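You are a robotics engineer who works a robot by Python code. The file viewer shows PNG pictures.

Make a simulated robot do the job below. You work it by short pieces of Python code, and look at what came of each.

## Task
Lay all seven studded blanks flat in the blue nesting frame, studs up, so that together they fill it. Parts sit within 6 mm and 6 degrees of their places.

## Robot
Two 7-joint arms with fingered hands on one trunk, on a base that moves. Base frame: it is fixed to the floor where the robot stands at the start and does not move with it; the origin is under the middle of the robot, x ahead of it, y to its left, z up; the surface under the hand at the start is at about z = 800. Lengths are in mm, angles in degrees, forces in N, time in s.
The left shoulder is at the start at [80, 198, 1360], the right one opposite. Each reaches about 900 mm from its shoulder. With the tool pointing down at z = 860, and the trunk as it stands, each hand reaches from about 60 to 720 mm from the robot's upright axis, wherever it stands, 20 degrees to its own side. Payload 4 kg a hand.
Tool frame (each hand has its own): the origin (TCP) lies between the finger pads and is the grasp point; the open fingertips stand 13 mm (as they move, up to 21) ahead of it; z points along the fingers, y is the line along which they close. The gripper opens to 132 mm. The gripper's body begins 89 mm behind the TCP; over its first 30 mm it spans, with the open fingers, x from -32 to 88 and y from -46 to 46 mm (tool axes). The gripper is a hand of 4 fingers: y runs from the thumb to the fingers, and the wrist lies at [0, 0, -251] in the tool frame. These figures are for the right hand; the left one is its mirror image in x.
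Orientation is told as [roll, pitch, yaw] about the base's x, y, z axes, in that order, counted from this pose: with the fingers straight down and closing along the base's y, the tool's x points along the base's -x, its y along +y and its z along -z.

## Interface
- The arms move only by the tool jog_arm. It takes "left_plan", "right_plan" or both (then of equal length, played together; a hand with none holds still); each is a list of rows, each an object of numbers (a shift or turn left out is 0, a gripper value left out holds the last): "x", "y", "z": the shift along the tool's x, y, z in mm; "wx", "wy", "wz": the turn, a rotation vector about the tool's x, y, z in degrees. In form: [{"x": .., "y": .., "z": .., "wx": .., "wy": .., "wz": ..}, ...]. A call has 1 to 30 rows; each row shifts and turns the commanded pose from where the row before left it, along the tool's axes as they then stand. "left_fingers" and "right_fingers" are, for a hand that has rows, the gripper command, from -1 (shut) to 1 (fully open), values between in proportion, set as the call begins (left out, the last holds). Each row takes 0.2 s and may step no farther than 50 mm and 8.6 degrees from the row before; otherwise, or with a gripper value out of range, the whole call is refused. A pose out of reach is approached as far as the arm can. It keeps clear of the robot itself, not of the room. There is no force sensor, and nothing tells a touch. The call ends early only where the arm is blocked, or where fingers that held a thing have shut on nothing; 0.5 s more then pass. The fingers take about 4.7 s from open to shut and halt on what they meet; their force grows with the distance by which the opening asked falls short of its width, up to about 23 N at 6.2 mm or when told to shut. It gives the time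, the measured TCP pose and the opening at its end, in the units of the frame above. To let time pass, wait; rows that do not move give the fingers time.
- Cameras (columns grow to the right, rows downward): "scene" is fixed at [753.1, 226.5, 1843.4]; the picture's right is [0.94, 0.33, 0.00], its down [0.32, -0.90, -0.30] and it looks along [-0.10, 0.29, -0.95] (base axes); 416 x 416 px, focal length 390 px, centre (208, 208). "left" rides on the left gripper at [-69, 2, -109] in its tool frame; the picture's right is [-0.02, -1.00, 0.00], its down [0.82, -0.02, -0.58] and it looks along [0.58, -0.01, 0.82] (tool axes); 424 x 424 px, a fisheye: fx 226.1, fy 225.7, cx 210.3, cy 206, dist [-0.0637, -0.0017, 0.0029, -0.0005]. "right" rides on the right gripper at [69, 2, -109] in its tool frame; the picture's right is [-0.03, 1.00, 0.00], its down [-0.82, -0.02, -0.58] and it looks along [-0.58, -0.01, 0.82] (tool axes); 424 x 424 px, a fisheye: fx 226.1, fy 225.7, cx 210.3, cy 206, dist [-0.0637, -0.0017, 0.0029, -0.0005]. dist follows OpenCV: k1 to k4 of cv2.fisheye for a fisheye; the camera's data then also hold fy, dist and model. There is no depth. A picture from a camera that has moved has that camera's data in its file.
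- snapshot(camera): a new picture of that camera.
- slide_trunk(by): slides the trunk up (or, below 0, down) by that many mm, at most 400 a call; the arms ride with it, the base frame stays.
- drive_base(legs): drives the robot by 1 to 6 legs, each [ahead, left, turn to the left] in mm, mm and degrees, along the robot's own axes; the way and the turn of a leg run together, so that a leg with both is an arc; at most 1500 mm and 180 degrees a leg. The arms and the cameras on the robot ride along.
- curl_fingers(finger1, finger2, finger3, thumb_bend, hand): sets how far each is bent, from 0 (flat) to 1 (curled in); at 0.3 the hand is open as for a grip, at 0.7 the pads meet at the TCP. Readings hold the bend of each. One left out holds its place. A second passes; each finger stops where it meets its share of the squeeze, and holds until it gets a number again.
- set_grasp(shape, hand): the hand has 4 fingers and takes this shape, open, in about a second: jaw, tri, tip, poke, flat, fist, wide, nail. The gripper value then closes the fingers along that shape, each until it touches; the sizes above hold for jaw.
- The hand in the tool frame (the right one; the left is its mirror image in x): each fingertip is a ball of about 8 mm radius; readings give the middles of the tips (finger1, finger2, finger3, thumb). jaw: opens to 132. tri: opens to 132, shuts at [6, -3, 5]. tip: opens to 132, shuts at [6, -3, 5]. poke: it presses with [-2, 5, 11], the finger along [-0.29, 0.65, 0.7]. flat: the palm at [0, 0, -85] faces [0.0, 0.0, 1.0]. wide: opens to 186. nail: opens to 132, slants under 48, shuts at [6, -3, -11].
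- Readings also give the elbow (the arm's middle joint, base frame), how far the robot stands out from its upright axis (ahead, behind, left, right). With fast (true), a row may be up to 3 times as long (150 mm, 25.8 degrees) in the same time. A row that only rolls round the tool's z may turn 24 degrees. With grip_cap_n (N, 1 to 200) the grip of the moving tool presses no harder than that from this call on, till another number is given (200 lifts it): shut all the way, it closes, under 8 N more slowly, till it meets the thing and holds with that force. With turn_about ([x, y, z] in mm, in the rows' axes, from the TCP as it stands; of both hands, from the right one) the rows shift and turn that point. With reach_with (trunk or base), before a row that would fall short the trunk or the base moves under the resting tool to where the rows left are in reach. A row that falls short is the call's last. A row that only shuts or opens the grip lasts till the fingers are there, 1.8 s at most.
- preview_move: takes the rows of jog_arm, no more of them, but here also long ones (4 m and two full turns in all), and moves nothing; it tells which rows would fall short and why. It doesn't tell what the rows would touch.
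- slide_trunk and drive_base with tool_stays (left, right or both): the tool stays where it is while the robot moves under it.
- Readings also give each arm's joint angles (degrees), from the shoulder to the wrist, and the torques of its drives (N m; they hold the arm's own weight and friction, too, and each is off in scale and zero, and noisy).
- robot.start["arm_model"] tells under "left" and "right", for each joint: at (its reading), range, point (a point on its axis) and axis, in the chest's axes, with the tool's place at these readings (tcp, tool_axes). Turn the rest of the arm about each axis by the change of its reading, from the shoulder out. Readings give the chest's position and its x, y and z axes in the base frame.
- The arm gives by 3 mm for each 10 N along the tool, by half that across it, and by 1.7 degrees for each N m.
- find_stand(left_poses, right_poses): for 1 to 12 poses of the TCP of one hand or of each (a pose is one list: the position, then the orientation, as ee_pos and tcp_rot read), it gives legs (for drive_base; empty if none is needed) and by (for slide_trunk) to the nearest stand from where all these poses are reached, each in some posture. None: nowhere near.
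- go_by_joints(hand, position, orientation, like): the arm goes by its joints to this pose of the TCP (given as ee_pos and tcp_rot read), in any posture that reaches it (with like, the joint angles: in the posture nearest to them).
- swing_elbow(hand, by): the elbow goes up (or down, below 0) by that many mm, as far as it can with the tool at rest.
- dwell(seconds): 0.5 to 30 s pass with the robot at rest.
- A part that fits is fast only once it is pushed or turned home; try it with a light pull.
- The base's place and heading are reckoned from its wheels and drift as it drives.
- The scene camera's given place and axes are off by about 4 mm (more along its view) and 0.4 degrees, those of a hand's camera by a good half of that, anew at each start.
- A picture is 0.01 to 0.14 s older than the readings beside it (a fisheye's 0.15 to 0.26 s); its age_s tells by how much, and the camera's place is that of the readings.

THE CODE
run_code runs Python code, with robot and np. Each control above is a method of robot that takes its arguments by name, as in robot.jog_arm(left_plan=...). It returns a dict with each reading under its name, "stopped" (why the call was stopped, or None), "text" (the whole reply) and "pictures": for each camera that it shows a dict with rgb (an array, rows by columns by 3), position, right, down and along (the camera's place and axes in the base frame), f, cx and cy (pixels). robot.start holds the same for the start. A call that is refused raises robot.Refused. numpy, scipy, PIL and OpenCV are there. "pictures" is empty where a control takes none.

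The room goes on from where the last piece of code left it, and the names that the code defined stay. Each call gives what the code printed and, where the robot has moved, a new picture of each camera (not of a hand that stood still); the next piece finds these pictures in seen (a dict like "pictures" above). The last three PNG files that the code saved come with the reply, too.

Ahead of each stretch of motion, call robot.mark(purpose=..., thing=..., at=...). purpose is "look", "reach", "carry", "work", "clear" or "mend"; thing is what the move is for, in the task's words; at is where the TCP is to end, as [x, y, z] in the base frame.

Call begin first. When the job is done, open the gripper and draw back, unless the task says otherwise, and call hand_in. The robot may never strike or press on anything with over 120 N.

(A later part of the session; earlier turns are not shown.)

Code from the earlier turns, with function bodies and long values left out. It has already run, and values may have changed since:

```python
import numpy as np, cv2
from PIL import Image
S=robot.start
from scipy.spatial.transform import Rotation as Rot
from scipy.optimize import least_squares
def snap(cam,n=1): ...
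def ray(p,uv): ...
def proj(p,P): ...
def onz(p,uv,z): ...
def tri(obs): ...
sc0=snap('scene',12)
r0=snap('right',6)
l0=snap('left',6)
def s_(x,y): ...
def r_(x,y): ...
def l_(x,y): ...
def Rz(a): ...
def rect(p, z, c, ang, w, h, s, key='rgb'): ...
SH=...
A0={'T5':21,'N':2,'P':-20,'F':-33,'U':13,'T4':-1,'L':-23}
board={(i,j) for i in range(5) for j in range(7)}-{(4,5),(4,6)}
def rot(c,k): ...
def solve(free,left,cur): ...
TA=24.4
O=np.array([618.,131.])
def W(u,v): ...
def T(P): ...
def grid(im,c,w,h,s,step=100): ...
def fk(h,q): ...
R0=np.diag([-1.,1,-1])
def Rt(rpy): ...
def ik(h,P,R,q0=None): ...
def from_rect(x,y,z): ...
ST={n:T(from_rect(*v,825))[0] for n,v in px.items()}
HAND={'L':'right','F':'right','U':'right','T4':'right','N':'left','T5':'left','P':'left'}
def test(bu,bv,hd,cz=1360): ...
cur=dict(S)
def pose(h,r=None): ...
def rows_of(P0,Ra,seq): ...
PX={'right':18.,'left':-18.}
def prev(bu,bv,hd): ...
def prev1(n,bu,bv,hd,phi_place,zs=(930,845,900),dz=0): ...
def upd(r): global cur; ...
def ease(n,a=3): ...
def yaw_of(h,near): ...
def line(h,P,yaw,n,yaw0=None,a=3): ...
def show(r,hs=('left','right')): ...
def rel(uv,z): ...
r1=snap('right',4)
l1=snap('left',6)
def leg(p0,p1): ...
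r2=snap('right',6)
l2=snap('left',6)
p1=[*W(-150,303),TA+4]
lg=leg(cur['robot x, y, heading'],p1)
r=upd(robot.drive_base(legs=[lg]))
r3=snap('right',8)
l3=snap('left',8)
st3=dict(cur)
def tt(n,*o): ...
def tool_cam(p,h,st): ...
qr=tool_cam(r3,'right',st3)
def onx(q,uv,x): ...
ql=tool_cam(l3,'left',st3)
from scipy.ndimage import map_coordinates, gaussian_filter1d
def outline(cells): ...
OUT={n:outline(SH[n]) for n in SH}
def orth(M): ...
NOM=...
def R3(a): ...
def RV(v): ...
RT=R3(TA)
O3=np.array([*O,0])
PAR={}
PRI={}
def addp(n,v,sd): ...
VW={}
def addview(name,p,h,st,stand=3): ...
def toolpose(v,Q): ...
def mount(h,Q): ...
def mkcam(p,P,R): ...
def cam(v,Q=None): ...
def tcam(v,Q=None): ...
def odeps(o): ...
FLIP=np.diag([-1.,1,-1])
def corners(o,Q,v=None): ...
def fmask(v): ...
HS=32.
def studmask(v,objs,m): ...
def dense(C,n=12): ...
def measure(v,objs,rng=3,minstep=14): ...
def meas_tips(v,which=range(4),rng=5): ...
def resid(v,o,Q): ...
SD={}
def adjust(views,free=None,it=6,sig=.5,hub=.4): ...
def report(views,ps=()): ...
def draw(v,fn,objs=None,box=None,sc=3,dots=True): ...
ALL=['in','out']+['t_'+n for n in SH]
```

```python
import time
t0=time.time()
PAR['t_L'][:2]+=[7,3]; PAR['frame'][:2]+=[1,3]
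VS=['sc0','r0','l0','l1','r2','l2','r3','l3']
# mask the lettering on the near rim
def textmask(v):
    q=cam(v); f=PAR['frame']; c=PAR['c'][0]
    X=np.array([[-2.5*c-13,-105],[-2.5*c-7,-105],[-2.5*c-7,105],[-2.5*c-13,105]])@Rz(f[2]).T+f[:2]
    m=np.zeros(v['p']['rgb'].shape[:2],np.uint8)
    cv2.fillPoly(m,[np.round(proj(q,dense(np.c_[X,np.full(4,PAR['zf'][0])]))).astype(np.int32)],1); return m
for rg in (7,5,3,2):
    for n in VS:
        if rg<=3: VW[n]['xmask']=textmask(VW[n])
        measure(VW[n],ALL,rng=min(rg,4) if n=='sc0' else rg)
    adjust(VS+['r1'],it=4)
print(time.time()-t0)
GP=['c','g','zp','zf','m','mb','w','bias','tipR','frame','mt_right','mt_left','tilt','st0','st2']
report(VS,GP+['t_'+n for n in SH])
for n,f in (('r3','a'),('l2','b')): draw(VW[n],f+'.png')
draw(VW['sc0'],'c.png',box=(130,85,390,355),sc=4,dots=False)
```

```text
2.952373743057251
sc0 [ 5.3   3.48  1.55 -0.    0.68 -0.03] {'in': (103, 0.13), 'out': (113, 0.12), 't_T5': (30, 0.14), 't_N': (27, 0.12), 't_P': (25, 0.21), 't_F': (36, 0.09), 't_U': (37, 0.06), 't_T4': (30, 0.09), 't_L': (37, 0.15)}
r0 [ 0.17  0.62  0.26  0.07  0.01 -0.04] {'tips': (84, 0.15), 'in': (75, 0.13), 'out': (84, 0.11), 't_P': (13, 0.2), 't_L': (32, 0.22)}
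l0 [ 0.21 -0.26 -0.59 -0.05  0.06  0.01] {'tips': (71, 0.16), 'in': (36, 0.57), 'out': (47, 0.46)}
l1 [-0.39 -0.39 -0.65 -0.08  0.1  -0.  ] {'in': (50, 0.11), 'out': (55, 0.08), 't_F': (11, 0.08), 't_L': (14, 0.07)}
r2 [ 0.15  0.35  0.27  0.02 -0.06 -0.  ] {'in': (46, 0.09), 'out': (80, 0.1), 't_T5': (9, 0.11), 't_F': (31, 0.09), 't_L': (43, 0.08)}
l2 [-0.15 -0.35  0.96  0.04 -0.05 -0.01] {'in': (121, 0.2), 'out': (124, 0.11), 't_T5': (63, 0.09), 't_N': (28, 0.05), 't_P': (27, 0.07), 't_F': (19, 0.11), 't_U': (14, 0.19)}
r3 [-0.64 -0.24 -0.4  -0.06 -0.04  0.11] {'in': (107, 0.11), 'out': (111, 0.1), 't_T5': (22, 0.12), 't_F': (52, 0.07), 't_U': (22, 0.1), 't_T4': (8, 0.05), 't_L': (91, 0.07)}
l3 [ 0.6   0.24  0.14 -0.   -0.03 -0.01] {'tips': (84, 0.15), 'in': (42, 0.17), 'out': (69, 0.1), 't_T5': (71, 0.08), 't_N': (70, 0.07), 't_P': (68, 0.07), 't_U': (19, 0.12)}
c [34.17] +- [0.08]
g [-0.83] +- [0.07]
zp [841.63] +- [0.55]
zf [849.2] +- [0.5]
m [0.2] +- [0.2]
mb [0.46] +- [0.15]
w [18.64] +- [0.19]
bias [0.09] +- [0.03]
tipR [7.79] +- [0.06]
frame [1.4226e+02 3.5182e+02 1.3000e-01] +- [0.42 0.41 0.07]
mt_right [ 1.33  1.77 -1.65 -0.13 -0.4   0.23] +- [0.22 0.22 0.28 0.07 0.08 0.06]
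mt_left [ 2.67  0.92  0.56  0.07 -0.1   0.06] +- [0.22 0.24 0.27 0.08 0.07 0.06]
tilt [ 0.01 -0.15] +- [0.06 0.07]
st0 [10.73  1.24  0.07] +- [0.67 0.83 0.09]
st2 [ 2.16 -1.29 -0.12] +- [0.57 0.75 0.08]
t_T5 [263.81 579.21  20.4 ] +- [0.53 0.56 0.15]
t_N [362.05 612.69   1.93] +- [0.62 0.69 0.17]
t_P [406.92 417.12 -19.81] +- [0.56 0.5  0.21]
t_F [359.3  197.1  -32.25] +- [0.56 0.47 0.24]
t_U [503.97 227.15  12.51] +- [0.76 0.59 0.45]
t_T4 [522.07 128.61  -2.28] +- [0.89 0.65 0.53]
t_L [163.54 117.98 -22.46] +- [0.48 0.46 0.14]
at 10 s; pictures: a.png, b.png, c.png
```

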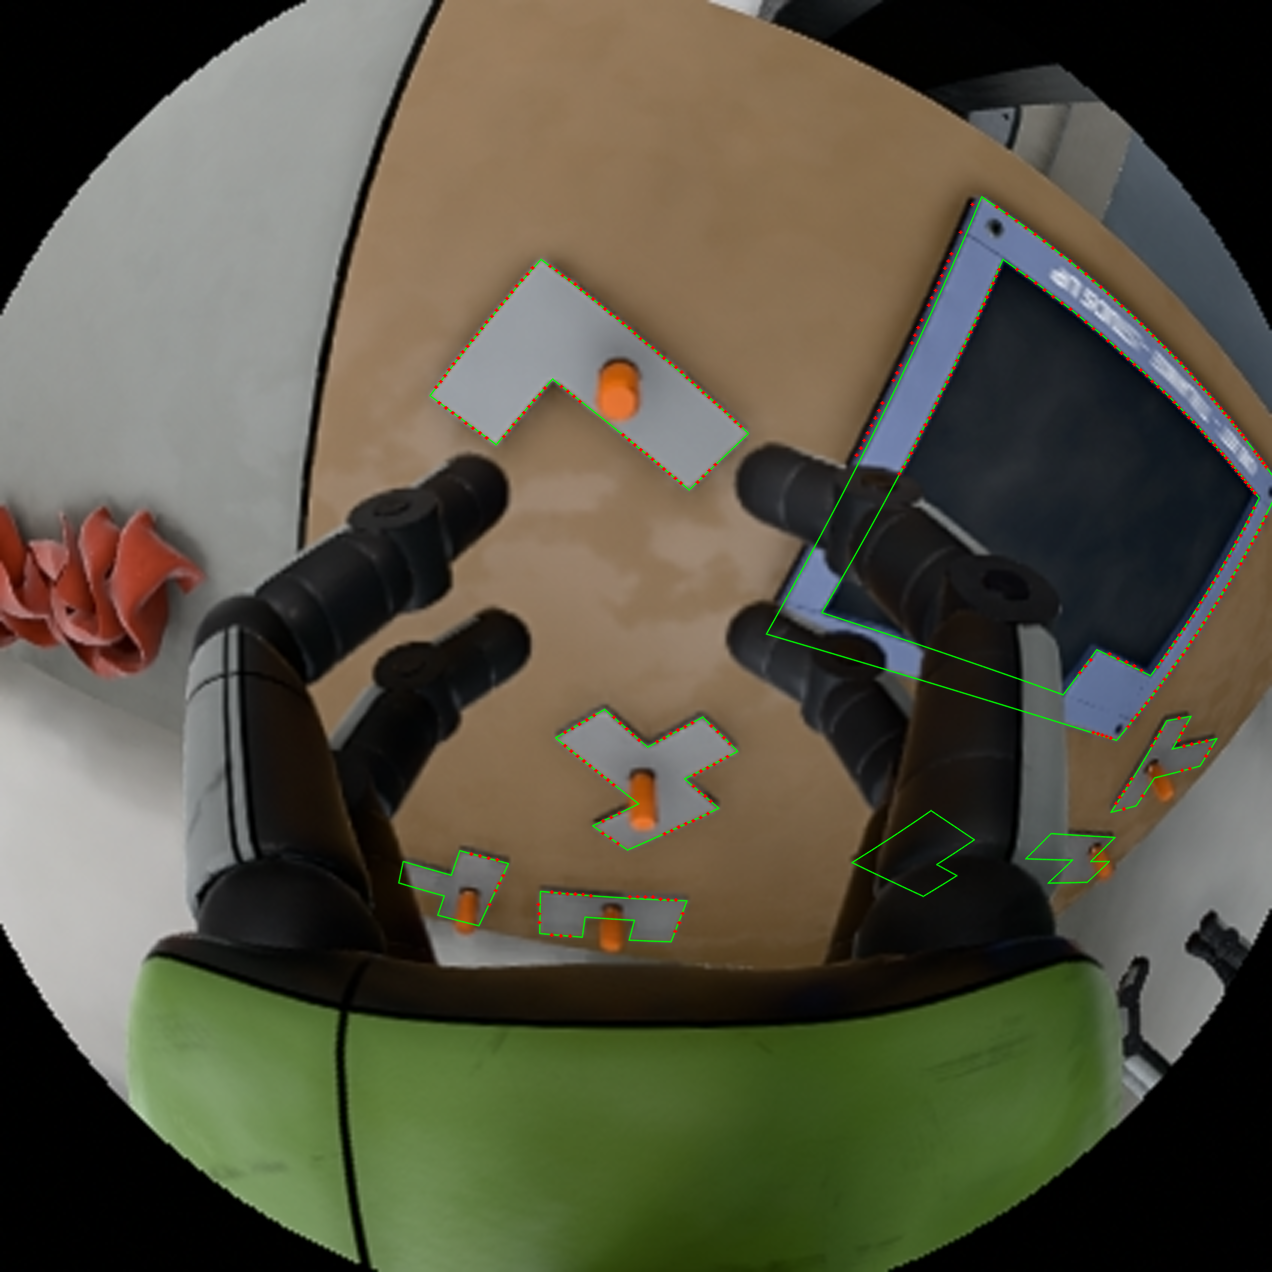

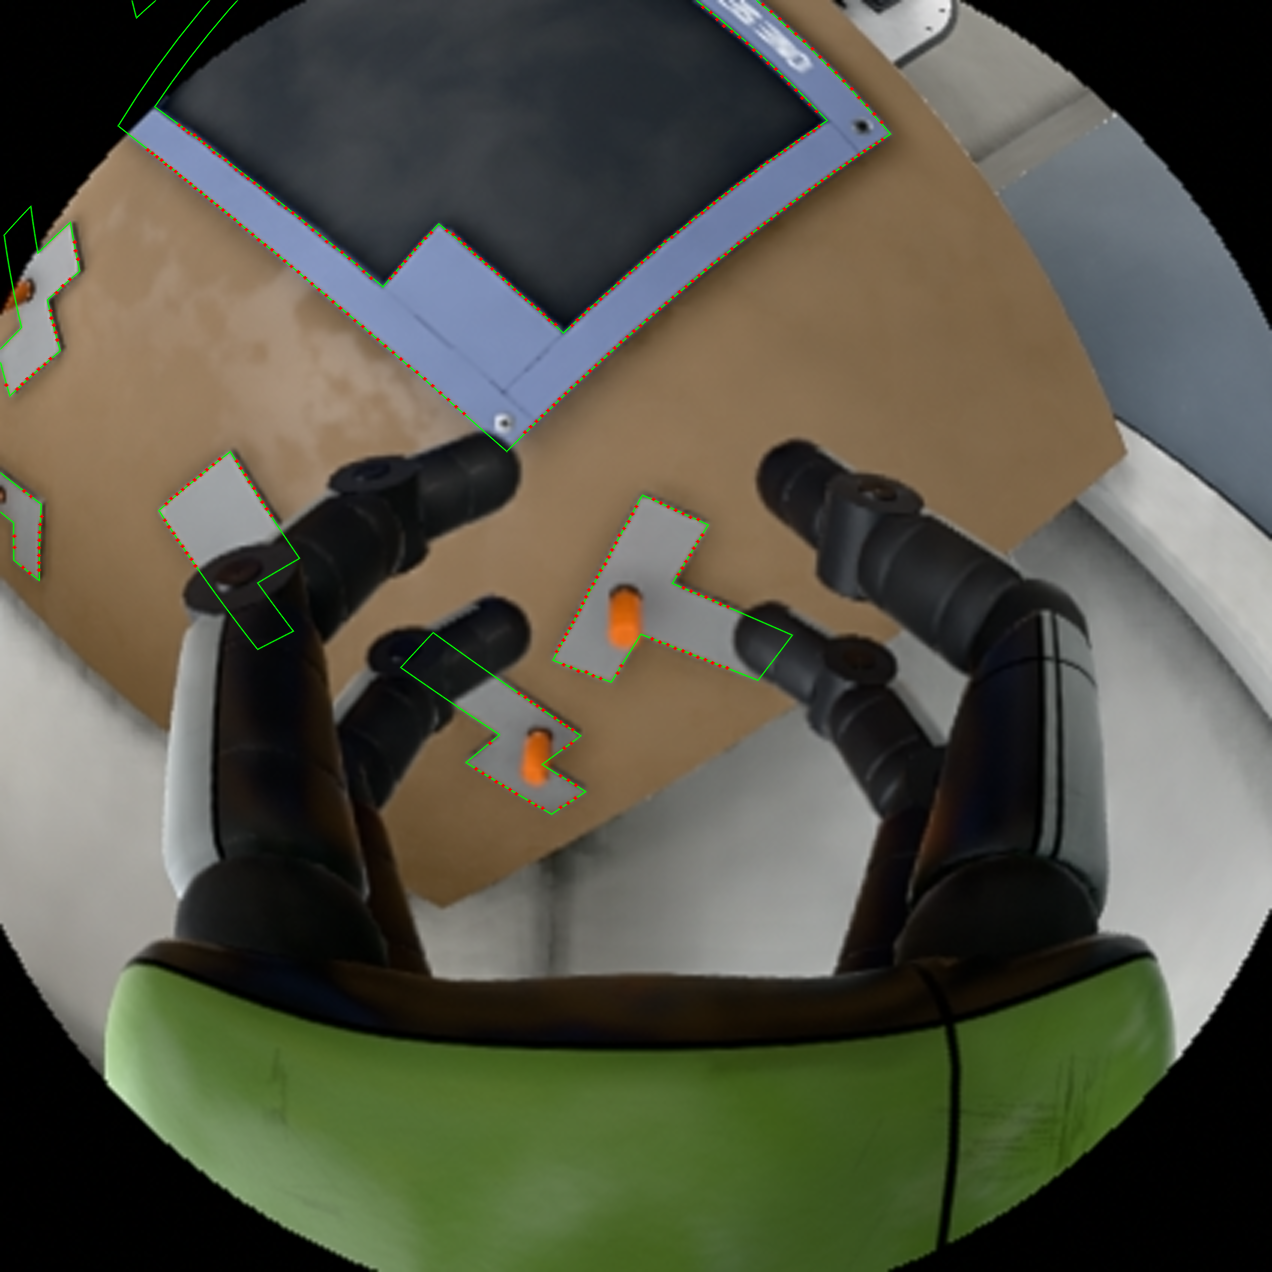

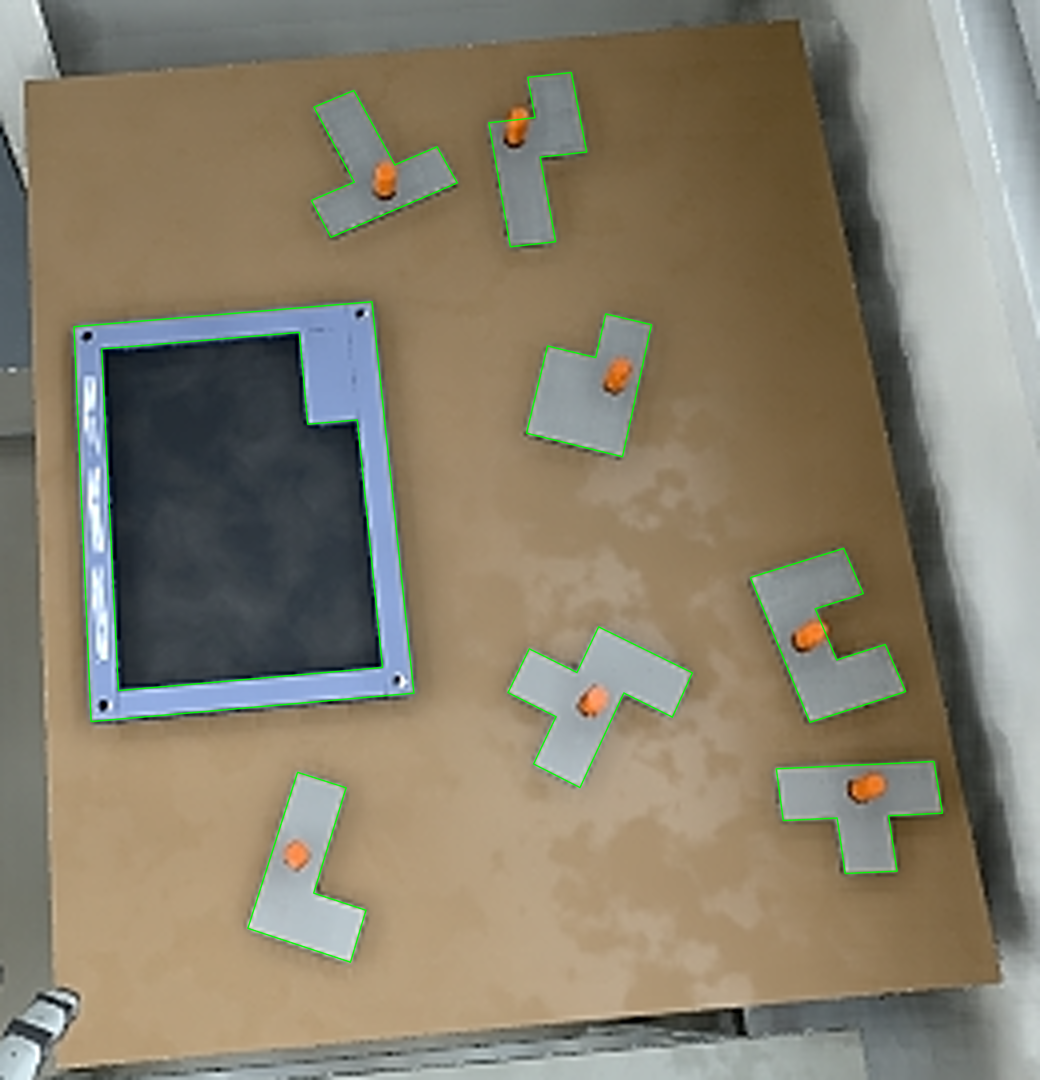

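```python
_measure=measure
def measure(v,objs,rng=3,minstep=14,wall=.6):
    v['xmask']=textmask(v)
    _measure(v,objs,rng,minstep); q=cam(v)
    for o in ('in','out'):
        if o in v['obs']:
            I,Tt,M,nn=v['obs'][o]; C=corners(o,PAR,v); X=C[I]+(C[(I+1)%len(C)]-C[I])*Tt[:,None]
            k=((proj(q,X-[0,0,5])-proj(q,X))*nn).sum(1)<wall
            if k.sum()>3: v['obs'][o]=(I[k],Tt[k],M[k],nn[k])
            else: del v['obs'][o]
for rg in (2,2):
    for n in VS: measure(VW[n],ALL,rng=rg)
    adjust(VS+['r1'],it=5)
report(VS,GP+['t_'+n for n in SH])
def studfit(lst):
    pts=[]
    for vn,o in lst:
        v=VW[vn]; q=cam(v); b=np.array([*PAR[o][:2],PAR['zp'][0]]); im=v['p']['fl']; ch=(im[...,0]-im[...,2])
        c=proj(q,b+[0,0,26])[0]
        for an in np.radians(np.arange(0,360,8)):
            s=np.arange(0,25,.25); d=np.array([np.cos(an),np.sin(an)]); G=c+d*s[:,None]
            pr=map_coordinates(ch,[G[:,1],G[:,0]],order=1); g=-gaussian_filter1d(pr,2,order=1); k=np.argmax(g)
            pts.append((o,q['position']-b,ray(q,c+d*s[k])[0]))
    os_=sorted({p[0] for p in pts}); oi=np.array([os_.index(p[0]) for p in pts]); A=np.array([p[1] for p in pts]); D=np.array([p[2] for p in pts])
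    def f(x):
        off=x[3:].reshape(-1,2)[oi]; zs=np.linspace(x[2],x[1],80)
        t=(zs[None]-A[:,2:3])/D[:,2:3]; XY=A[:,None,:2]+t[...,None]*D[:,None,:2]-off[:,None]
        return np.linalg.norm(XY,axis=2).min(1)-x[0]
    s=least_squares(f,np.r_[6.5,32,3,np.zeros(2*len(os_))],loss='soft_l1',f_scale=.3); return os_,s.x.round(2),np.median(np.abs(s.fun))
print(studfit([('r3','t_L'),('r2','t_L'),('l1','t_L'),('l2','t_T5'),('l3','t_T5'),('l3','t_N'),('l2','t_N'),('l3','t_P'),('r3','t_F')]))
draw(VW['r3'],'a.png',box=(170,220,260,300),sc=12,dots=False)
draw(VW['l1'],'b.png',box=(120,210,300,330),sc=7,dots=False)
draw(VW['l0'],'c.png',box=(30,0,130,100),sc=10,dots=False)
```

```text
sc0 [ 5.06  4.27  1.37 -0.05  0.63 -0.08] {'in': (82, 0.16), 'out': (113, 0.13), 't_T5': (30, 0.15), 't_N': (27, 0.14), 't_P': (25, 0.19), 't_F': (35, 0.09), 't_U': (37, 0.06), 't_T4': (30, 0.1), 't_L': (37, 0.14)}
r0 [ 0.42  0.56  0.08  0.05 -0.01 -0.06] {'tips': (84, 0.16), 'in': (46, 0.07), 'out': (54, 0.09), 't_P': (13, 0.11), 't_L': (32, 0.2)}
l0 [-0.17 -0.32 -0.3  -0.04  0.04 -0.02] {'tips': (71, 0.15), 'in': (32, 0.06), 'out': (8, 0.04)}
l1 [-0.25 -0.26 -0.49 -0.06  0.08 -0.  ] {'in': (26, 0.07), 'out': (26, 0.12), 't_F': (11, 0.1), 't_L': (14, 0.07)}
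r2 [ 0.01  0.2   0.3   0.02 -0.05  0.01] {'in': (28, 0.09), 'out': (29, 0.07), 't_T5': (9, 0.04), 't_F': (30, 0.06), 't_L': (44, 0.09)}
l2 [-0.01 -0.21  0.66  0.03 -0.04  0.  ] {'in': (52, 0.08), 'out': (124, 0.06), 't_T5': (63, 0.1), 't_N': (28, 0.05), 't_P': (27, 0.07), 't_F': (18, 0.06), 't_U': (14, 0.17)}
r3 [-0.63 -0.17 -0.33 -0.05 -0.02  0.1 ] {'in': (59, 0.09), 'out': (85, 0.11), 't_T5': (22, 0.07), 't_F': (51, 0.06), 't_U': (22, 0.11), 't_T4': (8, 0.05), 't_L': (92, 0.07)}
l3 [ 0.59  0.17  0.06  0.01 -0.04 -0.  ] {'tips': (84, 0.15), 'in': (43, 0.08), 'out': (69, 0.06), 't_T5': (72, 0.07), 't_N': (70, 0.07), 't_P': (69, 0.06), 't_U': (19, 0.13)}
c [34.12] +- [0.08]
g [-0.77] +- [0.08]
zp [841.83] +- [0.55]
zf [849.51] +- [0.52]
m [0.48] +- [0.2]
mb [0.65] +- [0.18]
w [18.66] +- [0.2]
bias [0.05] +- [0.04]
tipR [7.77] +- [0.06]
frame [1.4246e+02 3.5208e+02 6.0000e-02] +- [0.43 0.42 0.08]
mt_right [ 1.45  1.76 -1.53 -0.14 -0.47  0.24] +- [0.23 0.23 0.29 0.07 0.08 0.06]
mt_left [ 2.64  0.6   0.69 -0.02 -0.05  0.12] +- [0.23 0.25 0.27 0.08 0.08 0.07]
tilt [ 0.01 -0.11] +- [0.06 0.07]
st0 [10.06  1.54  0.08] +- [0.69 0.89 0.1 ]
st2 [ 2.27 -1.1  -0.13] +- [0.57 0.76 0.08]
t_T5 [264.18 579.04  20.36] +- [0.53 0.57 0.15]
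t_N [362.27 612.37   1.88] +- [0.63 0.7  0.17]
t_P [406.93 417.04 -19.88] +- [0.57 0.5  0.21]
t_F [359.32 197.16 -32.27] +- [0.57 0.47 0.24]
t_U [503.89 227.12  12.45] +- [0.77 0.59 0.45]
t_T4 [521.9  128.6   -2.33] +- [0.9  0.65 0.53]
t_L [163.61 118.1  -22.48] +- [0.48 0.46 0.14]
(['t_F', 't_L', 't_N', 't_P', 't_T5'], array([ 6.55, 30.93,  4.62,  0.41,  0.1 , -0.05,  0.04, -0.2 , -0.27,
       -0.13, -0.1 ,  0.06, -0.28]), np.float64(0.1782002691249973))
at 10 s; pictures: a.png, b.png, c.png
```

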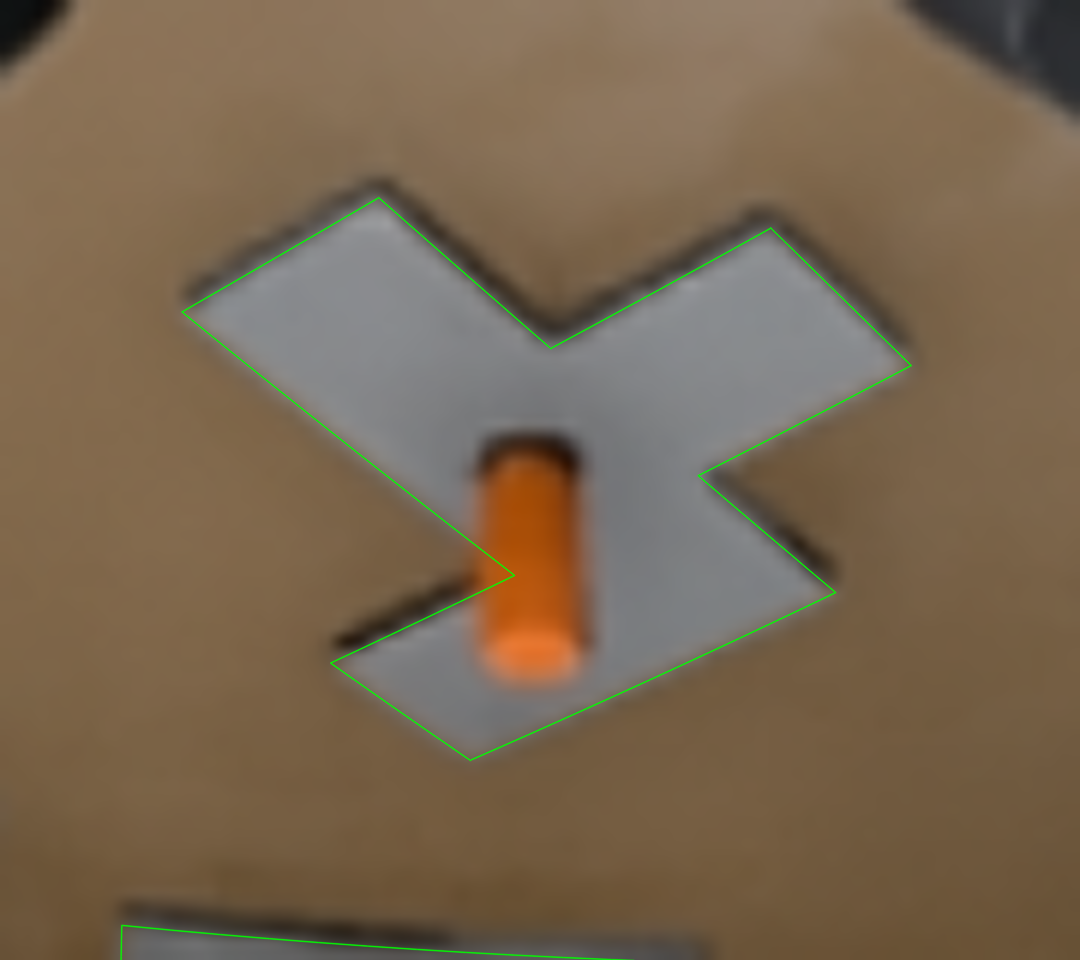

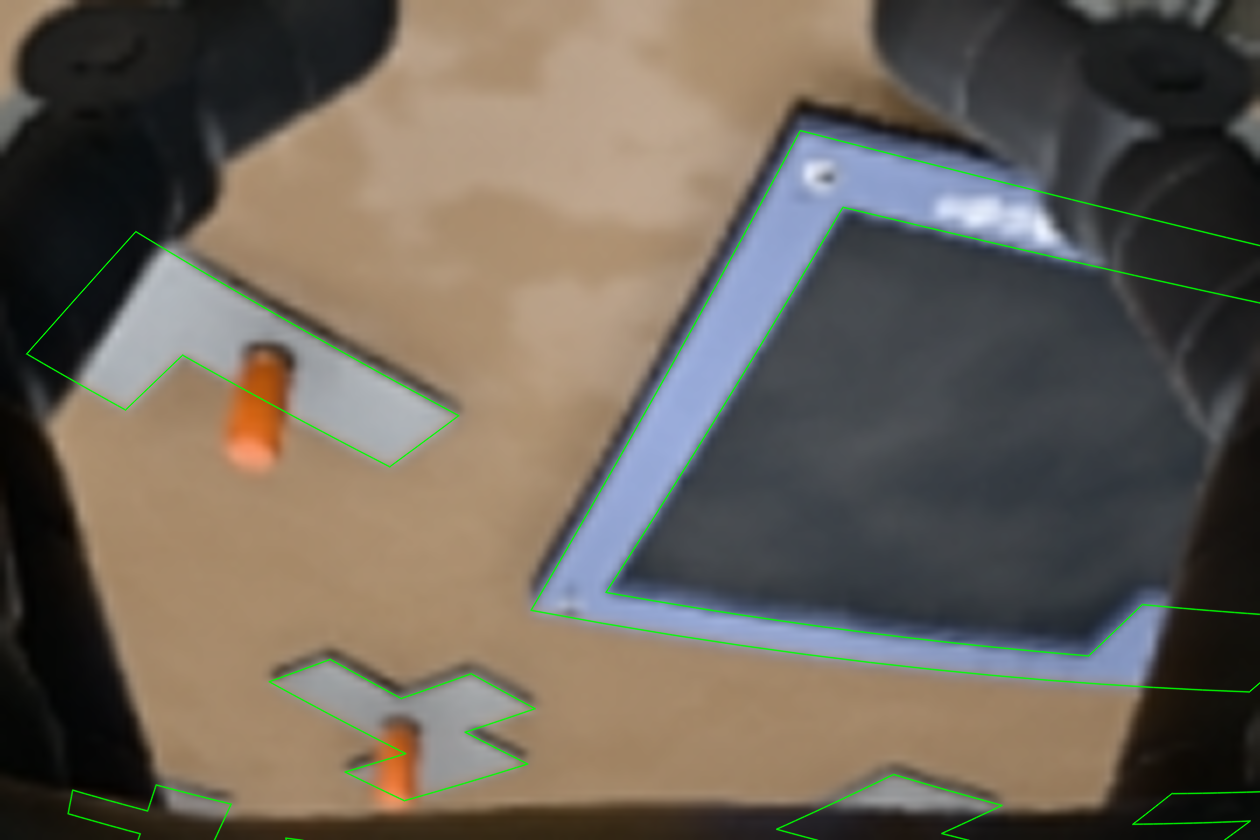

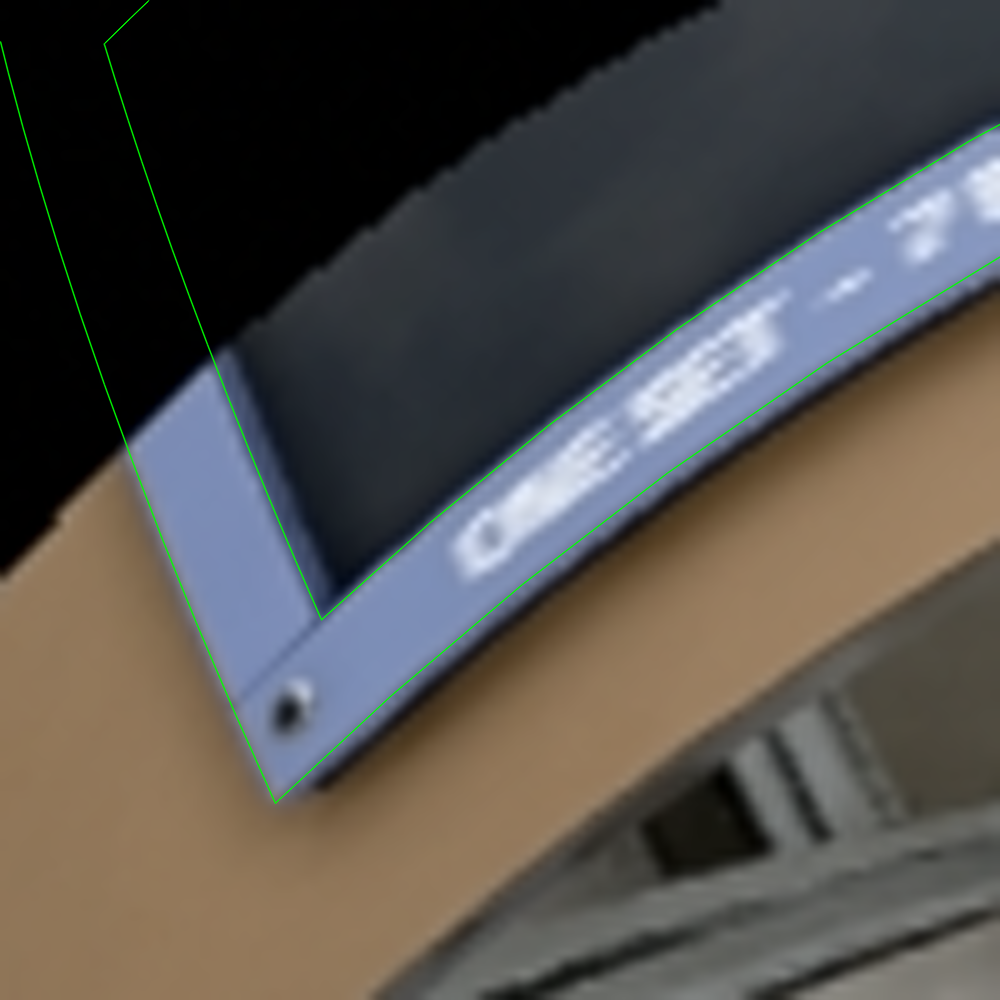

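```python
def wallprof(vn,o):
    v=VW[vn]; q=cam(v); C=corners(o,PAR,v); m=studmask(v,ALL,fmask(v))
    for i in range(len(C)):
        a,b=C[i],C[(i+1)%len(C)]; D=(b-a)/np.linalg.norm(b-a); No=np.array([D[1],-D[0],0])*(-1 if o=='in' else 1)
        d=q['position']-(a+b)/2; d/=np.linalg.norm(d)
        if d@No<.45: continue
        X=a+(b-a)*np.linspace(.08,.92,60)[:,None]; uv=proj(q,X); ok=map_coordinates(m,[uv[:,1],uv[:,0]],order=0,cval=1)==0
        if ok.sum()<10: continue
        pr=[]
        for dz in range(-2,17):
            uv=proj(q,X[ok]-[0,0,dz]); pr.append([map_coordinates(v['p']['fl'][...,c],[uv[:,1],uv[:,0]],order=3).mean() for c in (0,2)])
        pr=np.array(pr).round().astype(int); print(vn,o,i,'\n  R',pr[:,0],'\n  B',pr[:,1])
np.set_printoptions(linewidth=200,suppress=True)
print('   ',np.arange(-2,17)*1+100)
for vn in ('r2','l1','l0'):
    for o in ('in','out'): wallprof(vn,o)
wallprof('l1','t_L');wallprof('r3','t_F')
```

```text
[ 98  99 100 101 102 103 104 105 106 107 108 109 110 111 112 113 114 115 116]
r2 in 4 
  R [96 87 69 50 38 36 37 35 28 19 13 12 13 15 17 18 19 20 21] 
  B [147 137 117  96  82  78  76  70  59  46  37  32  31  31  32  32  33  33  34]
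r2 out 0 
  R [113 105  94  83  73  66  60  52  42  32  26  27  36  52  72  91 107 116 121] 
  B [165 155 141 127 114 103  92  79  63  46  33  26  28  38  51  65  76  82  84]
l1 in 1 
  R [134 121 106  93  83  76  71  65  60  55  51  50  50  51  52  54  55  55  56] 
  B [189 174 156 139 126 115 106  97  87  79  71  67  64  64  64  65  65  66  66]
l1 t_L 5 
  R [165 152 132 108  89  83  93 111 131 145 154 158 159 159 159 159 159 159 159] 
  B [169 153 129 100  75  63  66  78  92 103 108 109 109 108 107 106 105 105 104]
r3 t_F 0 
  R [132 121 104  86  74  73  82  96 108 116 121 123 123 124 124 125 126 127 128] 
  B [135 122 102  79  62  55  58  65  72  75  76  76  75  75  75  75  76  78  79]
r3 t_F 2 
  R [132 123 109  96  87  86  92 102 112 119 123 124 126 126 127 127 127 128 129] 
  B [134 123 106  89  75  68  68  72  76  79  79  79  78  78  78  78  79  79  80]
r3 t_F 4 
  R [124 110  88  67  54  57  70  86 101 110 115 117 117 117 117 117 117 117 118] 
  B [119 103  78  51  34  30  37  48  58  64  67  68  67  67  67  68  69  70  72]
at 10 s; pictures: none, as the robot has not moved
```

```python
addp('dq',6.3,.7); HS=31.
GH=20.
def toW(P,R): return RT@P+O3, RT@R
def here(h):
    P,R=pose(h); return RT.T@(P-O3),RT.T@R
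def phi_of(R): return Rot.from_matrix(R@R0).as_euler('xyz',degrees=True)
def grasp_pose(n,phi,o=None,z=None):
    f=PAR[o or 't_'+n]; R=Rt([0,0,phi]); return np.array([f[0],f[1],(z or PAR['zp'][0])+GH+5])-R[:,0]*PX[HAND[n]],R
def seg(A,Bp,n,a=2):
    w=Rot.from_matrix(Bp[1]@A[1].T).as_rotvec()
    return [(A[0]+(Bp[0]-A[0])*s,Rot.from_rotvec(w*s).as_matrix()@A[1]) for s in ease(n,a)]
NAME={'L':'L-shaped studded blank','F':'F-shaped studded blank','U':'U-shaped studded blank','T4':'small T-shaped studded blank','T5':'large T-shaped studded blank','N':'N-shaped studded blank','P':'P-shaped studded blank'}
def mark(p,n,P): robot.mark(purpose=p,thing=NAME[n],at=[float(a) for a in RT@P+O3])
def jog(check=True,**kw):
    plans={k:v for k,v in kw.items() if k.endswith('_plan')}
    if check:
        pv=robot.preview_move(**plans)
        if 'every row' not in pv['text']: print(pv['text']); raise RuntimeError('not moved')
    r=upd(robot.jog_arm(**kw)); show(r,[k[:-5] for k in plans]); return r
STATE={n:'t_'+n for n in SH}
cnt=[10]
def look(h,n=6,rngs=(4,2,2),free=(),keep=True,minstep=14):
    cnt[0]+=1; nm=h[0]+str(cnt[0]); v=addview(nm,snap(h,n),h,cur)
    objs=['in','out']+[o for k,o in STATE.items() if o[0]!='h' or HAND[k]==h]
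    for rg in rngs:
        measure(v,objs,rng=rg,minstep=minstep); adjust([nm],free=lambda d:d=='v_'+nm or d in free)
    if keep: VS.append(nm)
    report([nm],free); return v
def intool(v,X):
    P,R=toolpose(v,PAR); return R.T@(np.array(X)-P)
A=toolpose(VW['r3'],PAR); G=grasp_pose('L',22.5)
print(A[0],phi_of(A[1]),G[0])
mark('reach','L',G[0])
jog(right_plan=rows_of(*A,seg(A,G,6)),right_fingers=-0.52)
v=look('right'); P,R=toolpose(v,PAR); print(P,phi_of(R),'stud in tool',intool(v,[*PAR['t_L'][:2],PAR['zp'][0]+GH]))
draw(v,'a.png')
```

```text
[168.94003613 123.16410024 970.17206421] [ 0.02815673  0.06360089 20.98744794] [180.23746182 124.9927597  866.83463149]
t 11.5 stopped None base [356.0, 343.6, 28.4] chest [355.0, 346.8, 1362.9]
right [729.2, 317.9, 865.7] uv [178.5 124.3] [0.0, 0.2, 46.9] gap 31.7 q [1.1, -37.7, 38.1, 106.9, 128.2, 137.0, 18.7] 
  tips [[18.0, 22.7, 5.2], [-18.6, 22.2, 4.7], [-17.9, -22.7, 4.8], [18.1, -24.1, 5.4]] tq [-0.25, 0.86, 8.39, 8.55, 0.32, -0.1, 0.15]
r11 [ 3.16  0.08  2.04 -0.03  0.16 -0.02] {'in': (35, 0.15), 'out': (31, 0.11), 't_T5': (21, 0.11), 't_F': (41, 0.12), 't_L': (92, 0.1)}
[181.898156   124.38778279 868.06783552] [ 0.01586885  0.17875847 22.52140463] stud in tool [19.28277811  1.19991392  6.29372793]
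at 12 s; pictures: scene, right, a.png
```

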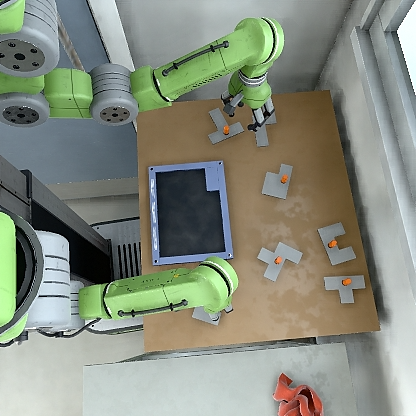

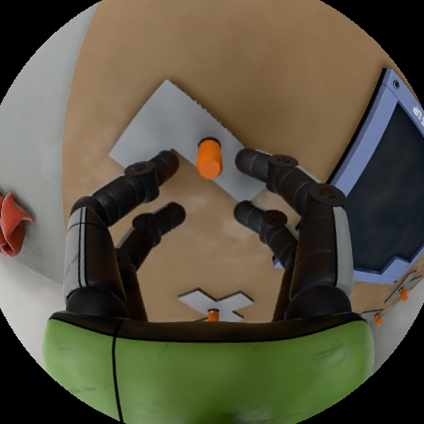

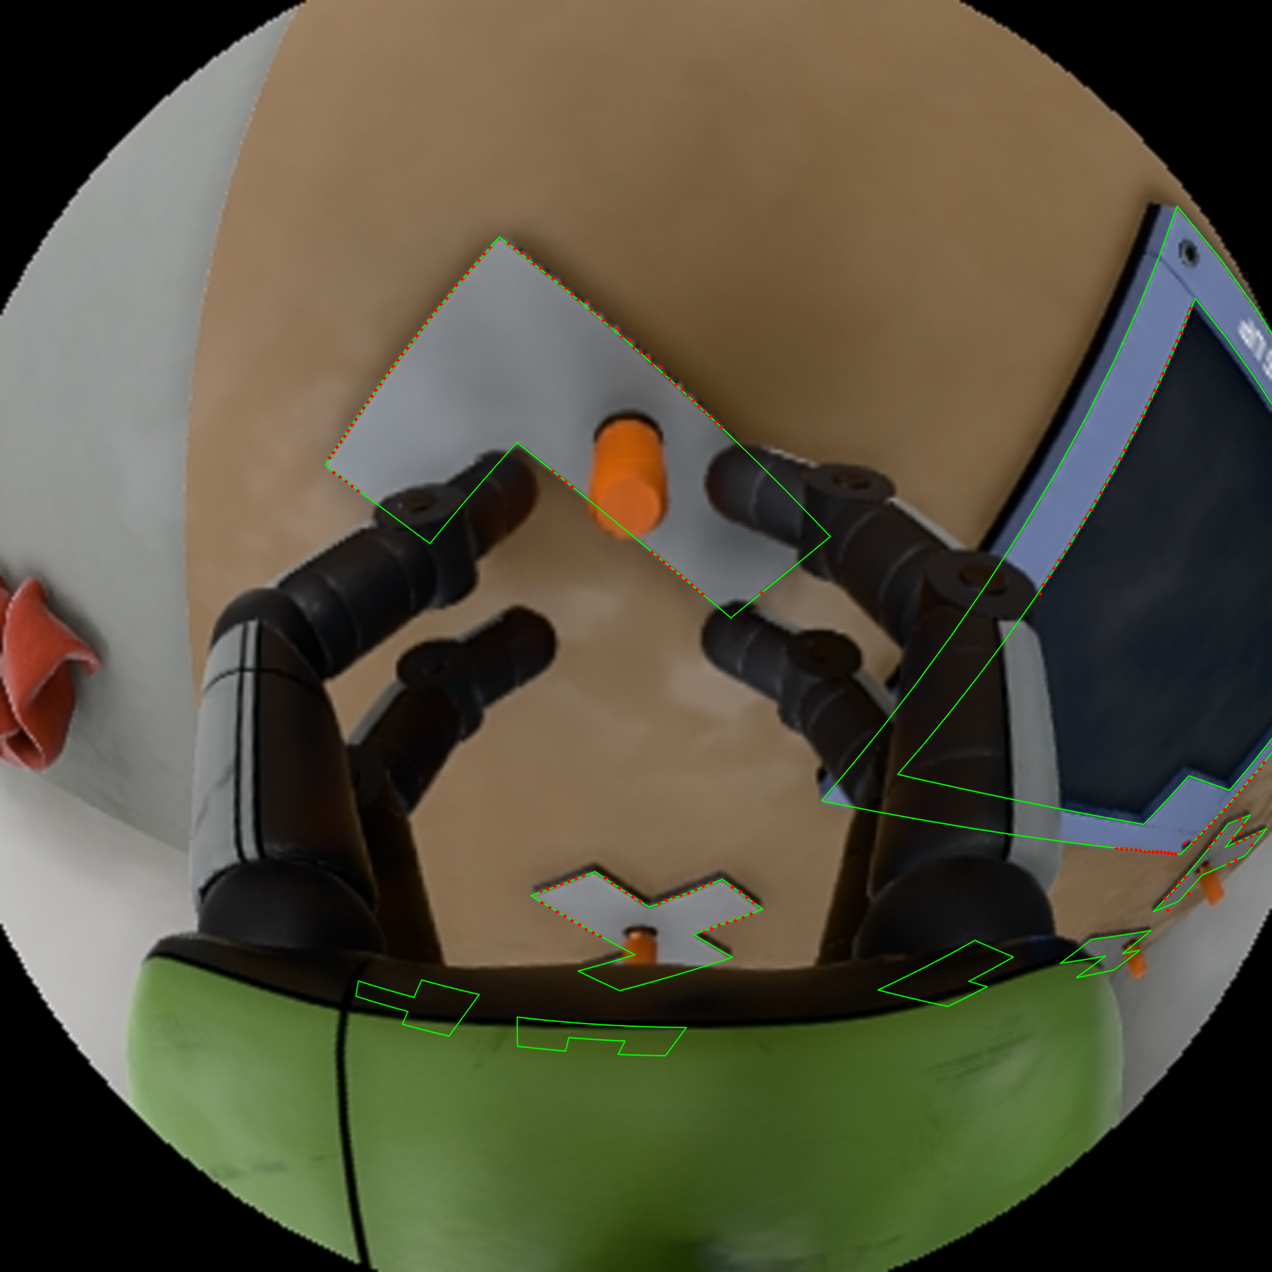

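```python
VSD=np.array([1.2,1.2,1.0,.15,.15,.15])
for n in VW:
    if n!='sc0': PRI['v_'+n]=(np.zeros(6),VSD.copy())
_addview=addview
def addview(name,p,h,st,stand=3):
    v=_addview(name,p,h,st,stand); PRI['v_'+name]=(np.zeros(6),VSD.copy()); return v
meas_tips(v,rng=3)
VS.append('r1')
adjust(VS,it=8); report(VS,GP+['t_L'])
P,R=toolpose(v,PAR); print(P,phi_of(R),'stud in tool',intool(v,[*PAR['t_L'][:2],PAR['zp'][0]+GH]), PAR['tip_r11'].round(2), v['dP'])
```

```text
sc0 [ 4.08  3.35  2.18 -0.01  0.53 -0.11] {'in': (82, 0.15), 'out': (113, 0.12), 't_T5': (30, 0.15), 't_N': (27, 0.12), 't_P': (25, 0.17), 't_F': (35, 0.09), 't_U': (37, 0.06), 't_T4': (30, 0.1), 't_L': (37, 0.13)}
r0 [ 0.58  0.84  0.08  0.03 -0.02 -0.05] {'tips': (84, 0.18), 'in': (46, 0.07), 'out': (54, 0.09), 't_P': (13, 0.13), 't_L': (32, 0.18)}
l0 [-0.09 -0.43 -0.24 -0.03  0.02 -0.02] {'tips': (71, 0.16), 'in': (32, 0.05), 'out': (8, 0.05)}
l1 [-0.53 -0.52 -0.85 -0.08  0.12  0.  ] {'in': (26, 0.07), 'out': (26, 0.1), 't_F': (11, 0.09), 't_L': (14, 0.08)}
r2 [-0.31  0.05  0.27 -0.   -0.1   0.02] {'in': (28, 0.07), 'out': (29, 0.07), 't_T5': (9, 0.1), 't_F': (30, 0.07), 't_L': (44, 0.08)}
l2 [ 0.32 -0.06  0.32  0.08 -0.09  0.01] {'in': (52, 0.08), 'out': (124, 0.07), 't_T5': (63, 0.09), 't_N': (28, 0.06), 't_P': (27, 0.07), 't_F': (18, 0.05), 't_U': (14, 0.19)}
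r3 [-2.16 -0.41 -0.9   0.01 -0.13  0.12] {'in': (59, 0.09), 'out': (85, 0.09), 't_T5': (22, 0.09), 't_F': (51, 0.07), 't_U': (22, 0.11), 't_T4': (8, 0.05), 't_L': (92, 0.07)}
l3 [ 0.22  0.53 -0.09  0.03 -0.04 -0.07] {'tips': (84, 0.17), 'in': (43, 0.07), 'out': (69, 0.05), 't_T5': (72, 0.07), 't_N': (70, 0.07), 't_P': (69, 0.06), 't_U': (19, 0.12)}
r11 [ 1.79 -0.15  1.34  0.01  0.1  -0.03] {'in': (35, 0.05), 'out': (31, 0.1), 't_T5': (21, 0.14), 't_F': (41, 0.1), 't_L': (92, 0.08), 'tips': (79, 0.19)}
r1 [0. 0. 0. 0. 0. 0.] {'tips': (84, 0.16)}
c [34.19] +- [0.1]
g [-0.74] +- [0.07]
zp [840.75] +- [0.79]
zf [848.38] +- [0.77]
m [0.46] +- [0.2]
mb [0.6] +- [0.18]
w [18.69] +- [0.19]
bias [0.06] +- [0.03]
tipR [7.7] +- [0.06]
frame [141.61 352.43   0.01] +- [0.75 0.77 0.1 ]
mt_right [ 1.07  1.88 -1.48 -0.12 -0.4   0.31] +- [0.25 0.27 0.29 0.09 0.11 0.08]
mt_left [ 2.6   0.68  0.62  0.   -0.02  0.11] +- [0.28 0.31 0.3  0.1  0.11 0.09]
tilt [-0.01 -0.09] +- [0.07 0.08]
st0 [8.39 1.59 0.04] +- [1.26 1.4  0.14]
st2 [ 0.78 -0.54 -0.2 ] +- [1.14 1.39 0.13]
t_L [162.53 118.07 -22.56] +- [0.76 0.76 0.13]
[180.54319061 124.16609293 867.39889699] [ 0.02568014  0.13321999 22.51434732] stud in tool [18.95762274  1.26270531  6.69743285] [ 18.08  23.25   5.   -18.06  23.3    4.91 -17.98 -23.26   4.94  18.28 -23.41   5.03] [0.55146013 0.3379828  0.5422897 ]
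at 12 s; pictures: none, as the robot has not moved
```

```python
def inhand_from(n,v,o,name):
    P,R=toolpose(v,PAR); f=PAR[o]; z=corners(o,PAR)[0,2]
    M=FLIP.T@R.T@R3(f[2]); yaw=np.degrees(np.arctan2(M[1,0],M[0,0]))
    addp(name,[*(R.T@(np.array([f[0],f[1],z])-P)),0,0,yaw],[3,3,3,5,5,8]); STATE[n]=name
def renew(n,sd=(1,1,1,2,2,3)):
    o=STATE[n]; cnt[0]+=1; nm=o.split('#')[0]+'#%d'%cnt[0]; addp(nm,PAR[o],sd); STATE[n]=nm; return nm
def piece_pose(n,v):
    f=PAR[STATE[n]]; P,R=toolpose(v,PAR); return P+R@f[:3],R@RV([f[3],f[4],0])@FLIP@R3(f[5])
def pp(n,v):
    P,R=piece_pose(n,v); C=corners(STATE[n],PAR,v)
    print(n,'at',P.round(2),'rpy',Rot.from_matrix(R).as_euler('xyz',degrees=True).round(2),'corner z',C[:,2].min().round(1),C[:,2].max().round(1))
jog(right_plan=[dict(x=.9,y=1.1),dict(),dict(),dict(),dict(),dict()],right_fingers=-1)
inhand_from('L',v,'t_L','h_L'); PAR['h_L'][:2]=[18,0]
v=look('right',free=['h_L']); pp('L',v); P,R=toolpose(v,PAR); print(P,phi_of(R))
draw(v,'a.png')
```

```text
t 13.2 stopped None base [356.0, 343.6, 28.4] chest [355.0, 346.8, 1362.9]
right [728.9, 319.6, 866.9] uv [178.9 125.9] [0.0, 0.2, 46.9] gap 7.1 q [0.8, -38.0, 38.1, 107.2, 128.2, 137.0, 19.1] 
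  tips [[18.6, 11.2, 4.8], [-17.8, 5.5, 4.2], [-17.8, -5.4, 3.8], [18.0, -14.5, 5.0]] tq [-0.2, 1.49, 8.57, 9.07, 0.22, -0.11, 0.26]
r12 [ 1.35 -0.04 -1.81  0.   -0.01  0.01] {'in': (37, 0.08), 'out': (29, 0.08), 't_T5': (18, 0.11), 't_F': (41, 0.08), 'h_L': (85, 0.06)}
h_L [ 18.81  -0.77  24.05   0.22   0.   -45.02] +- [0.09 0.38 1.2  0.41 1.9  0.28]
L at [162.56 117.59 840.85] rpy [ -0.19  -0.2  -22.51] corner z 840.6 841.2
[179.62172531 125.52227413 864.90494021] [-0.061476   -0.00854111 22.5190779 ]
at 13 s; pictures: scene, right, a.png
```

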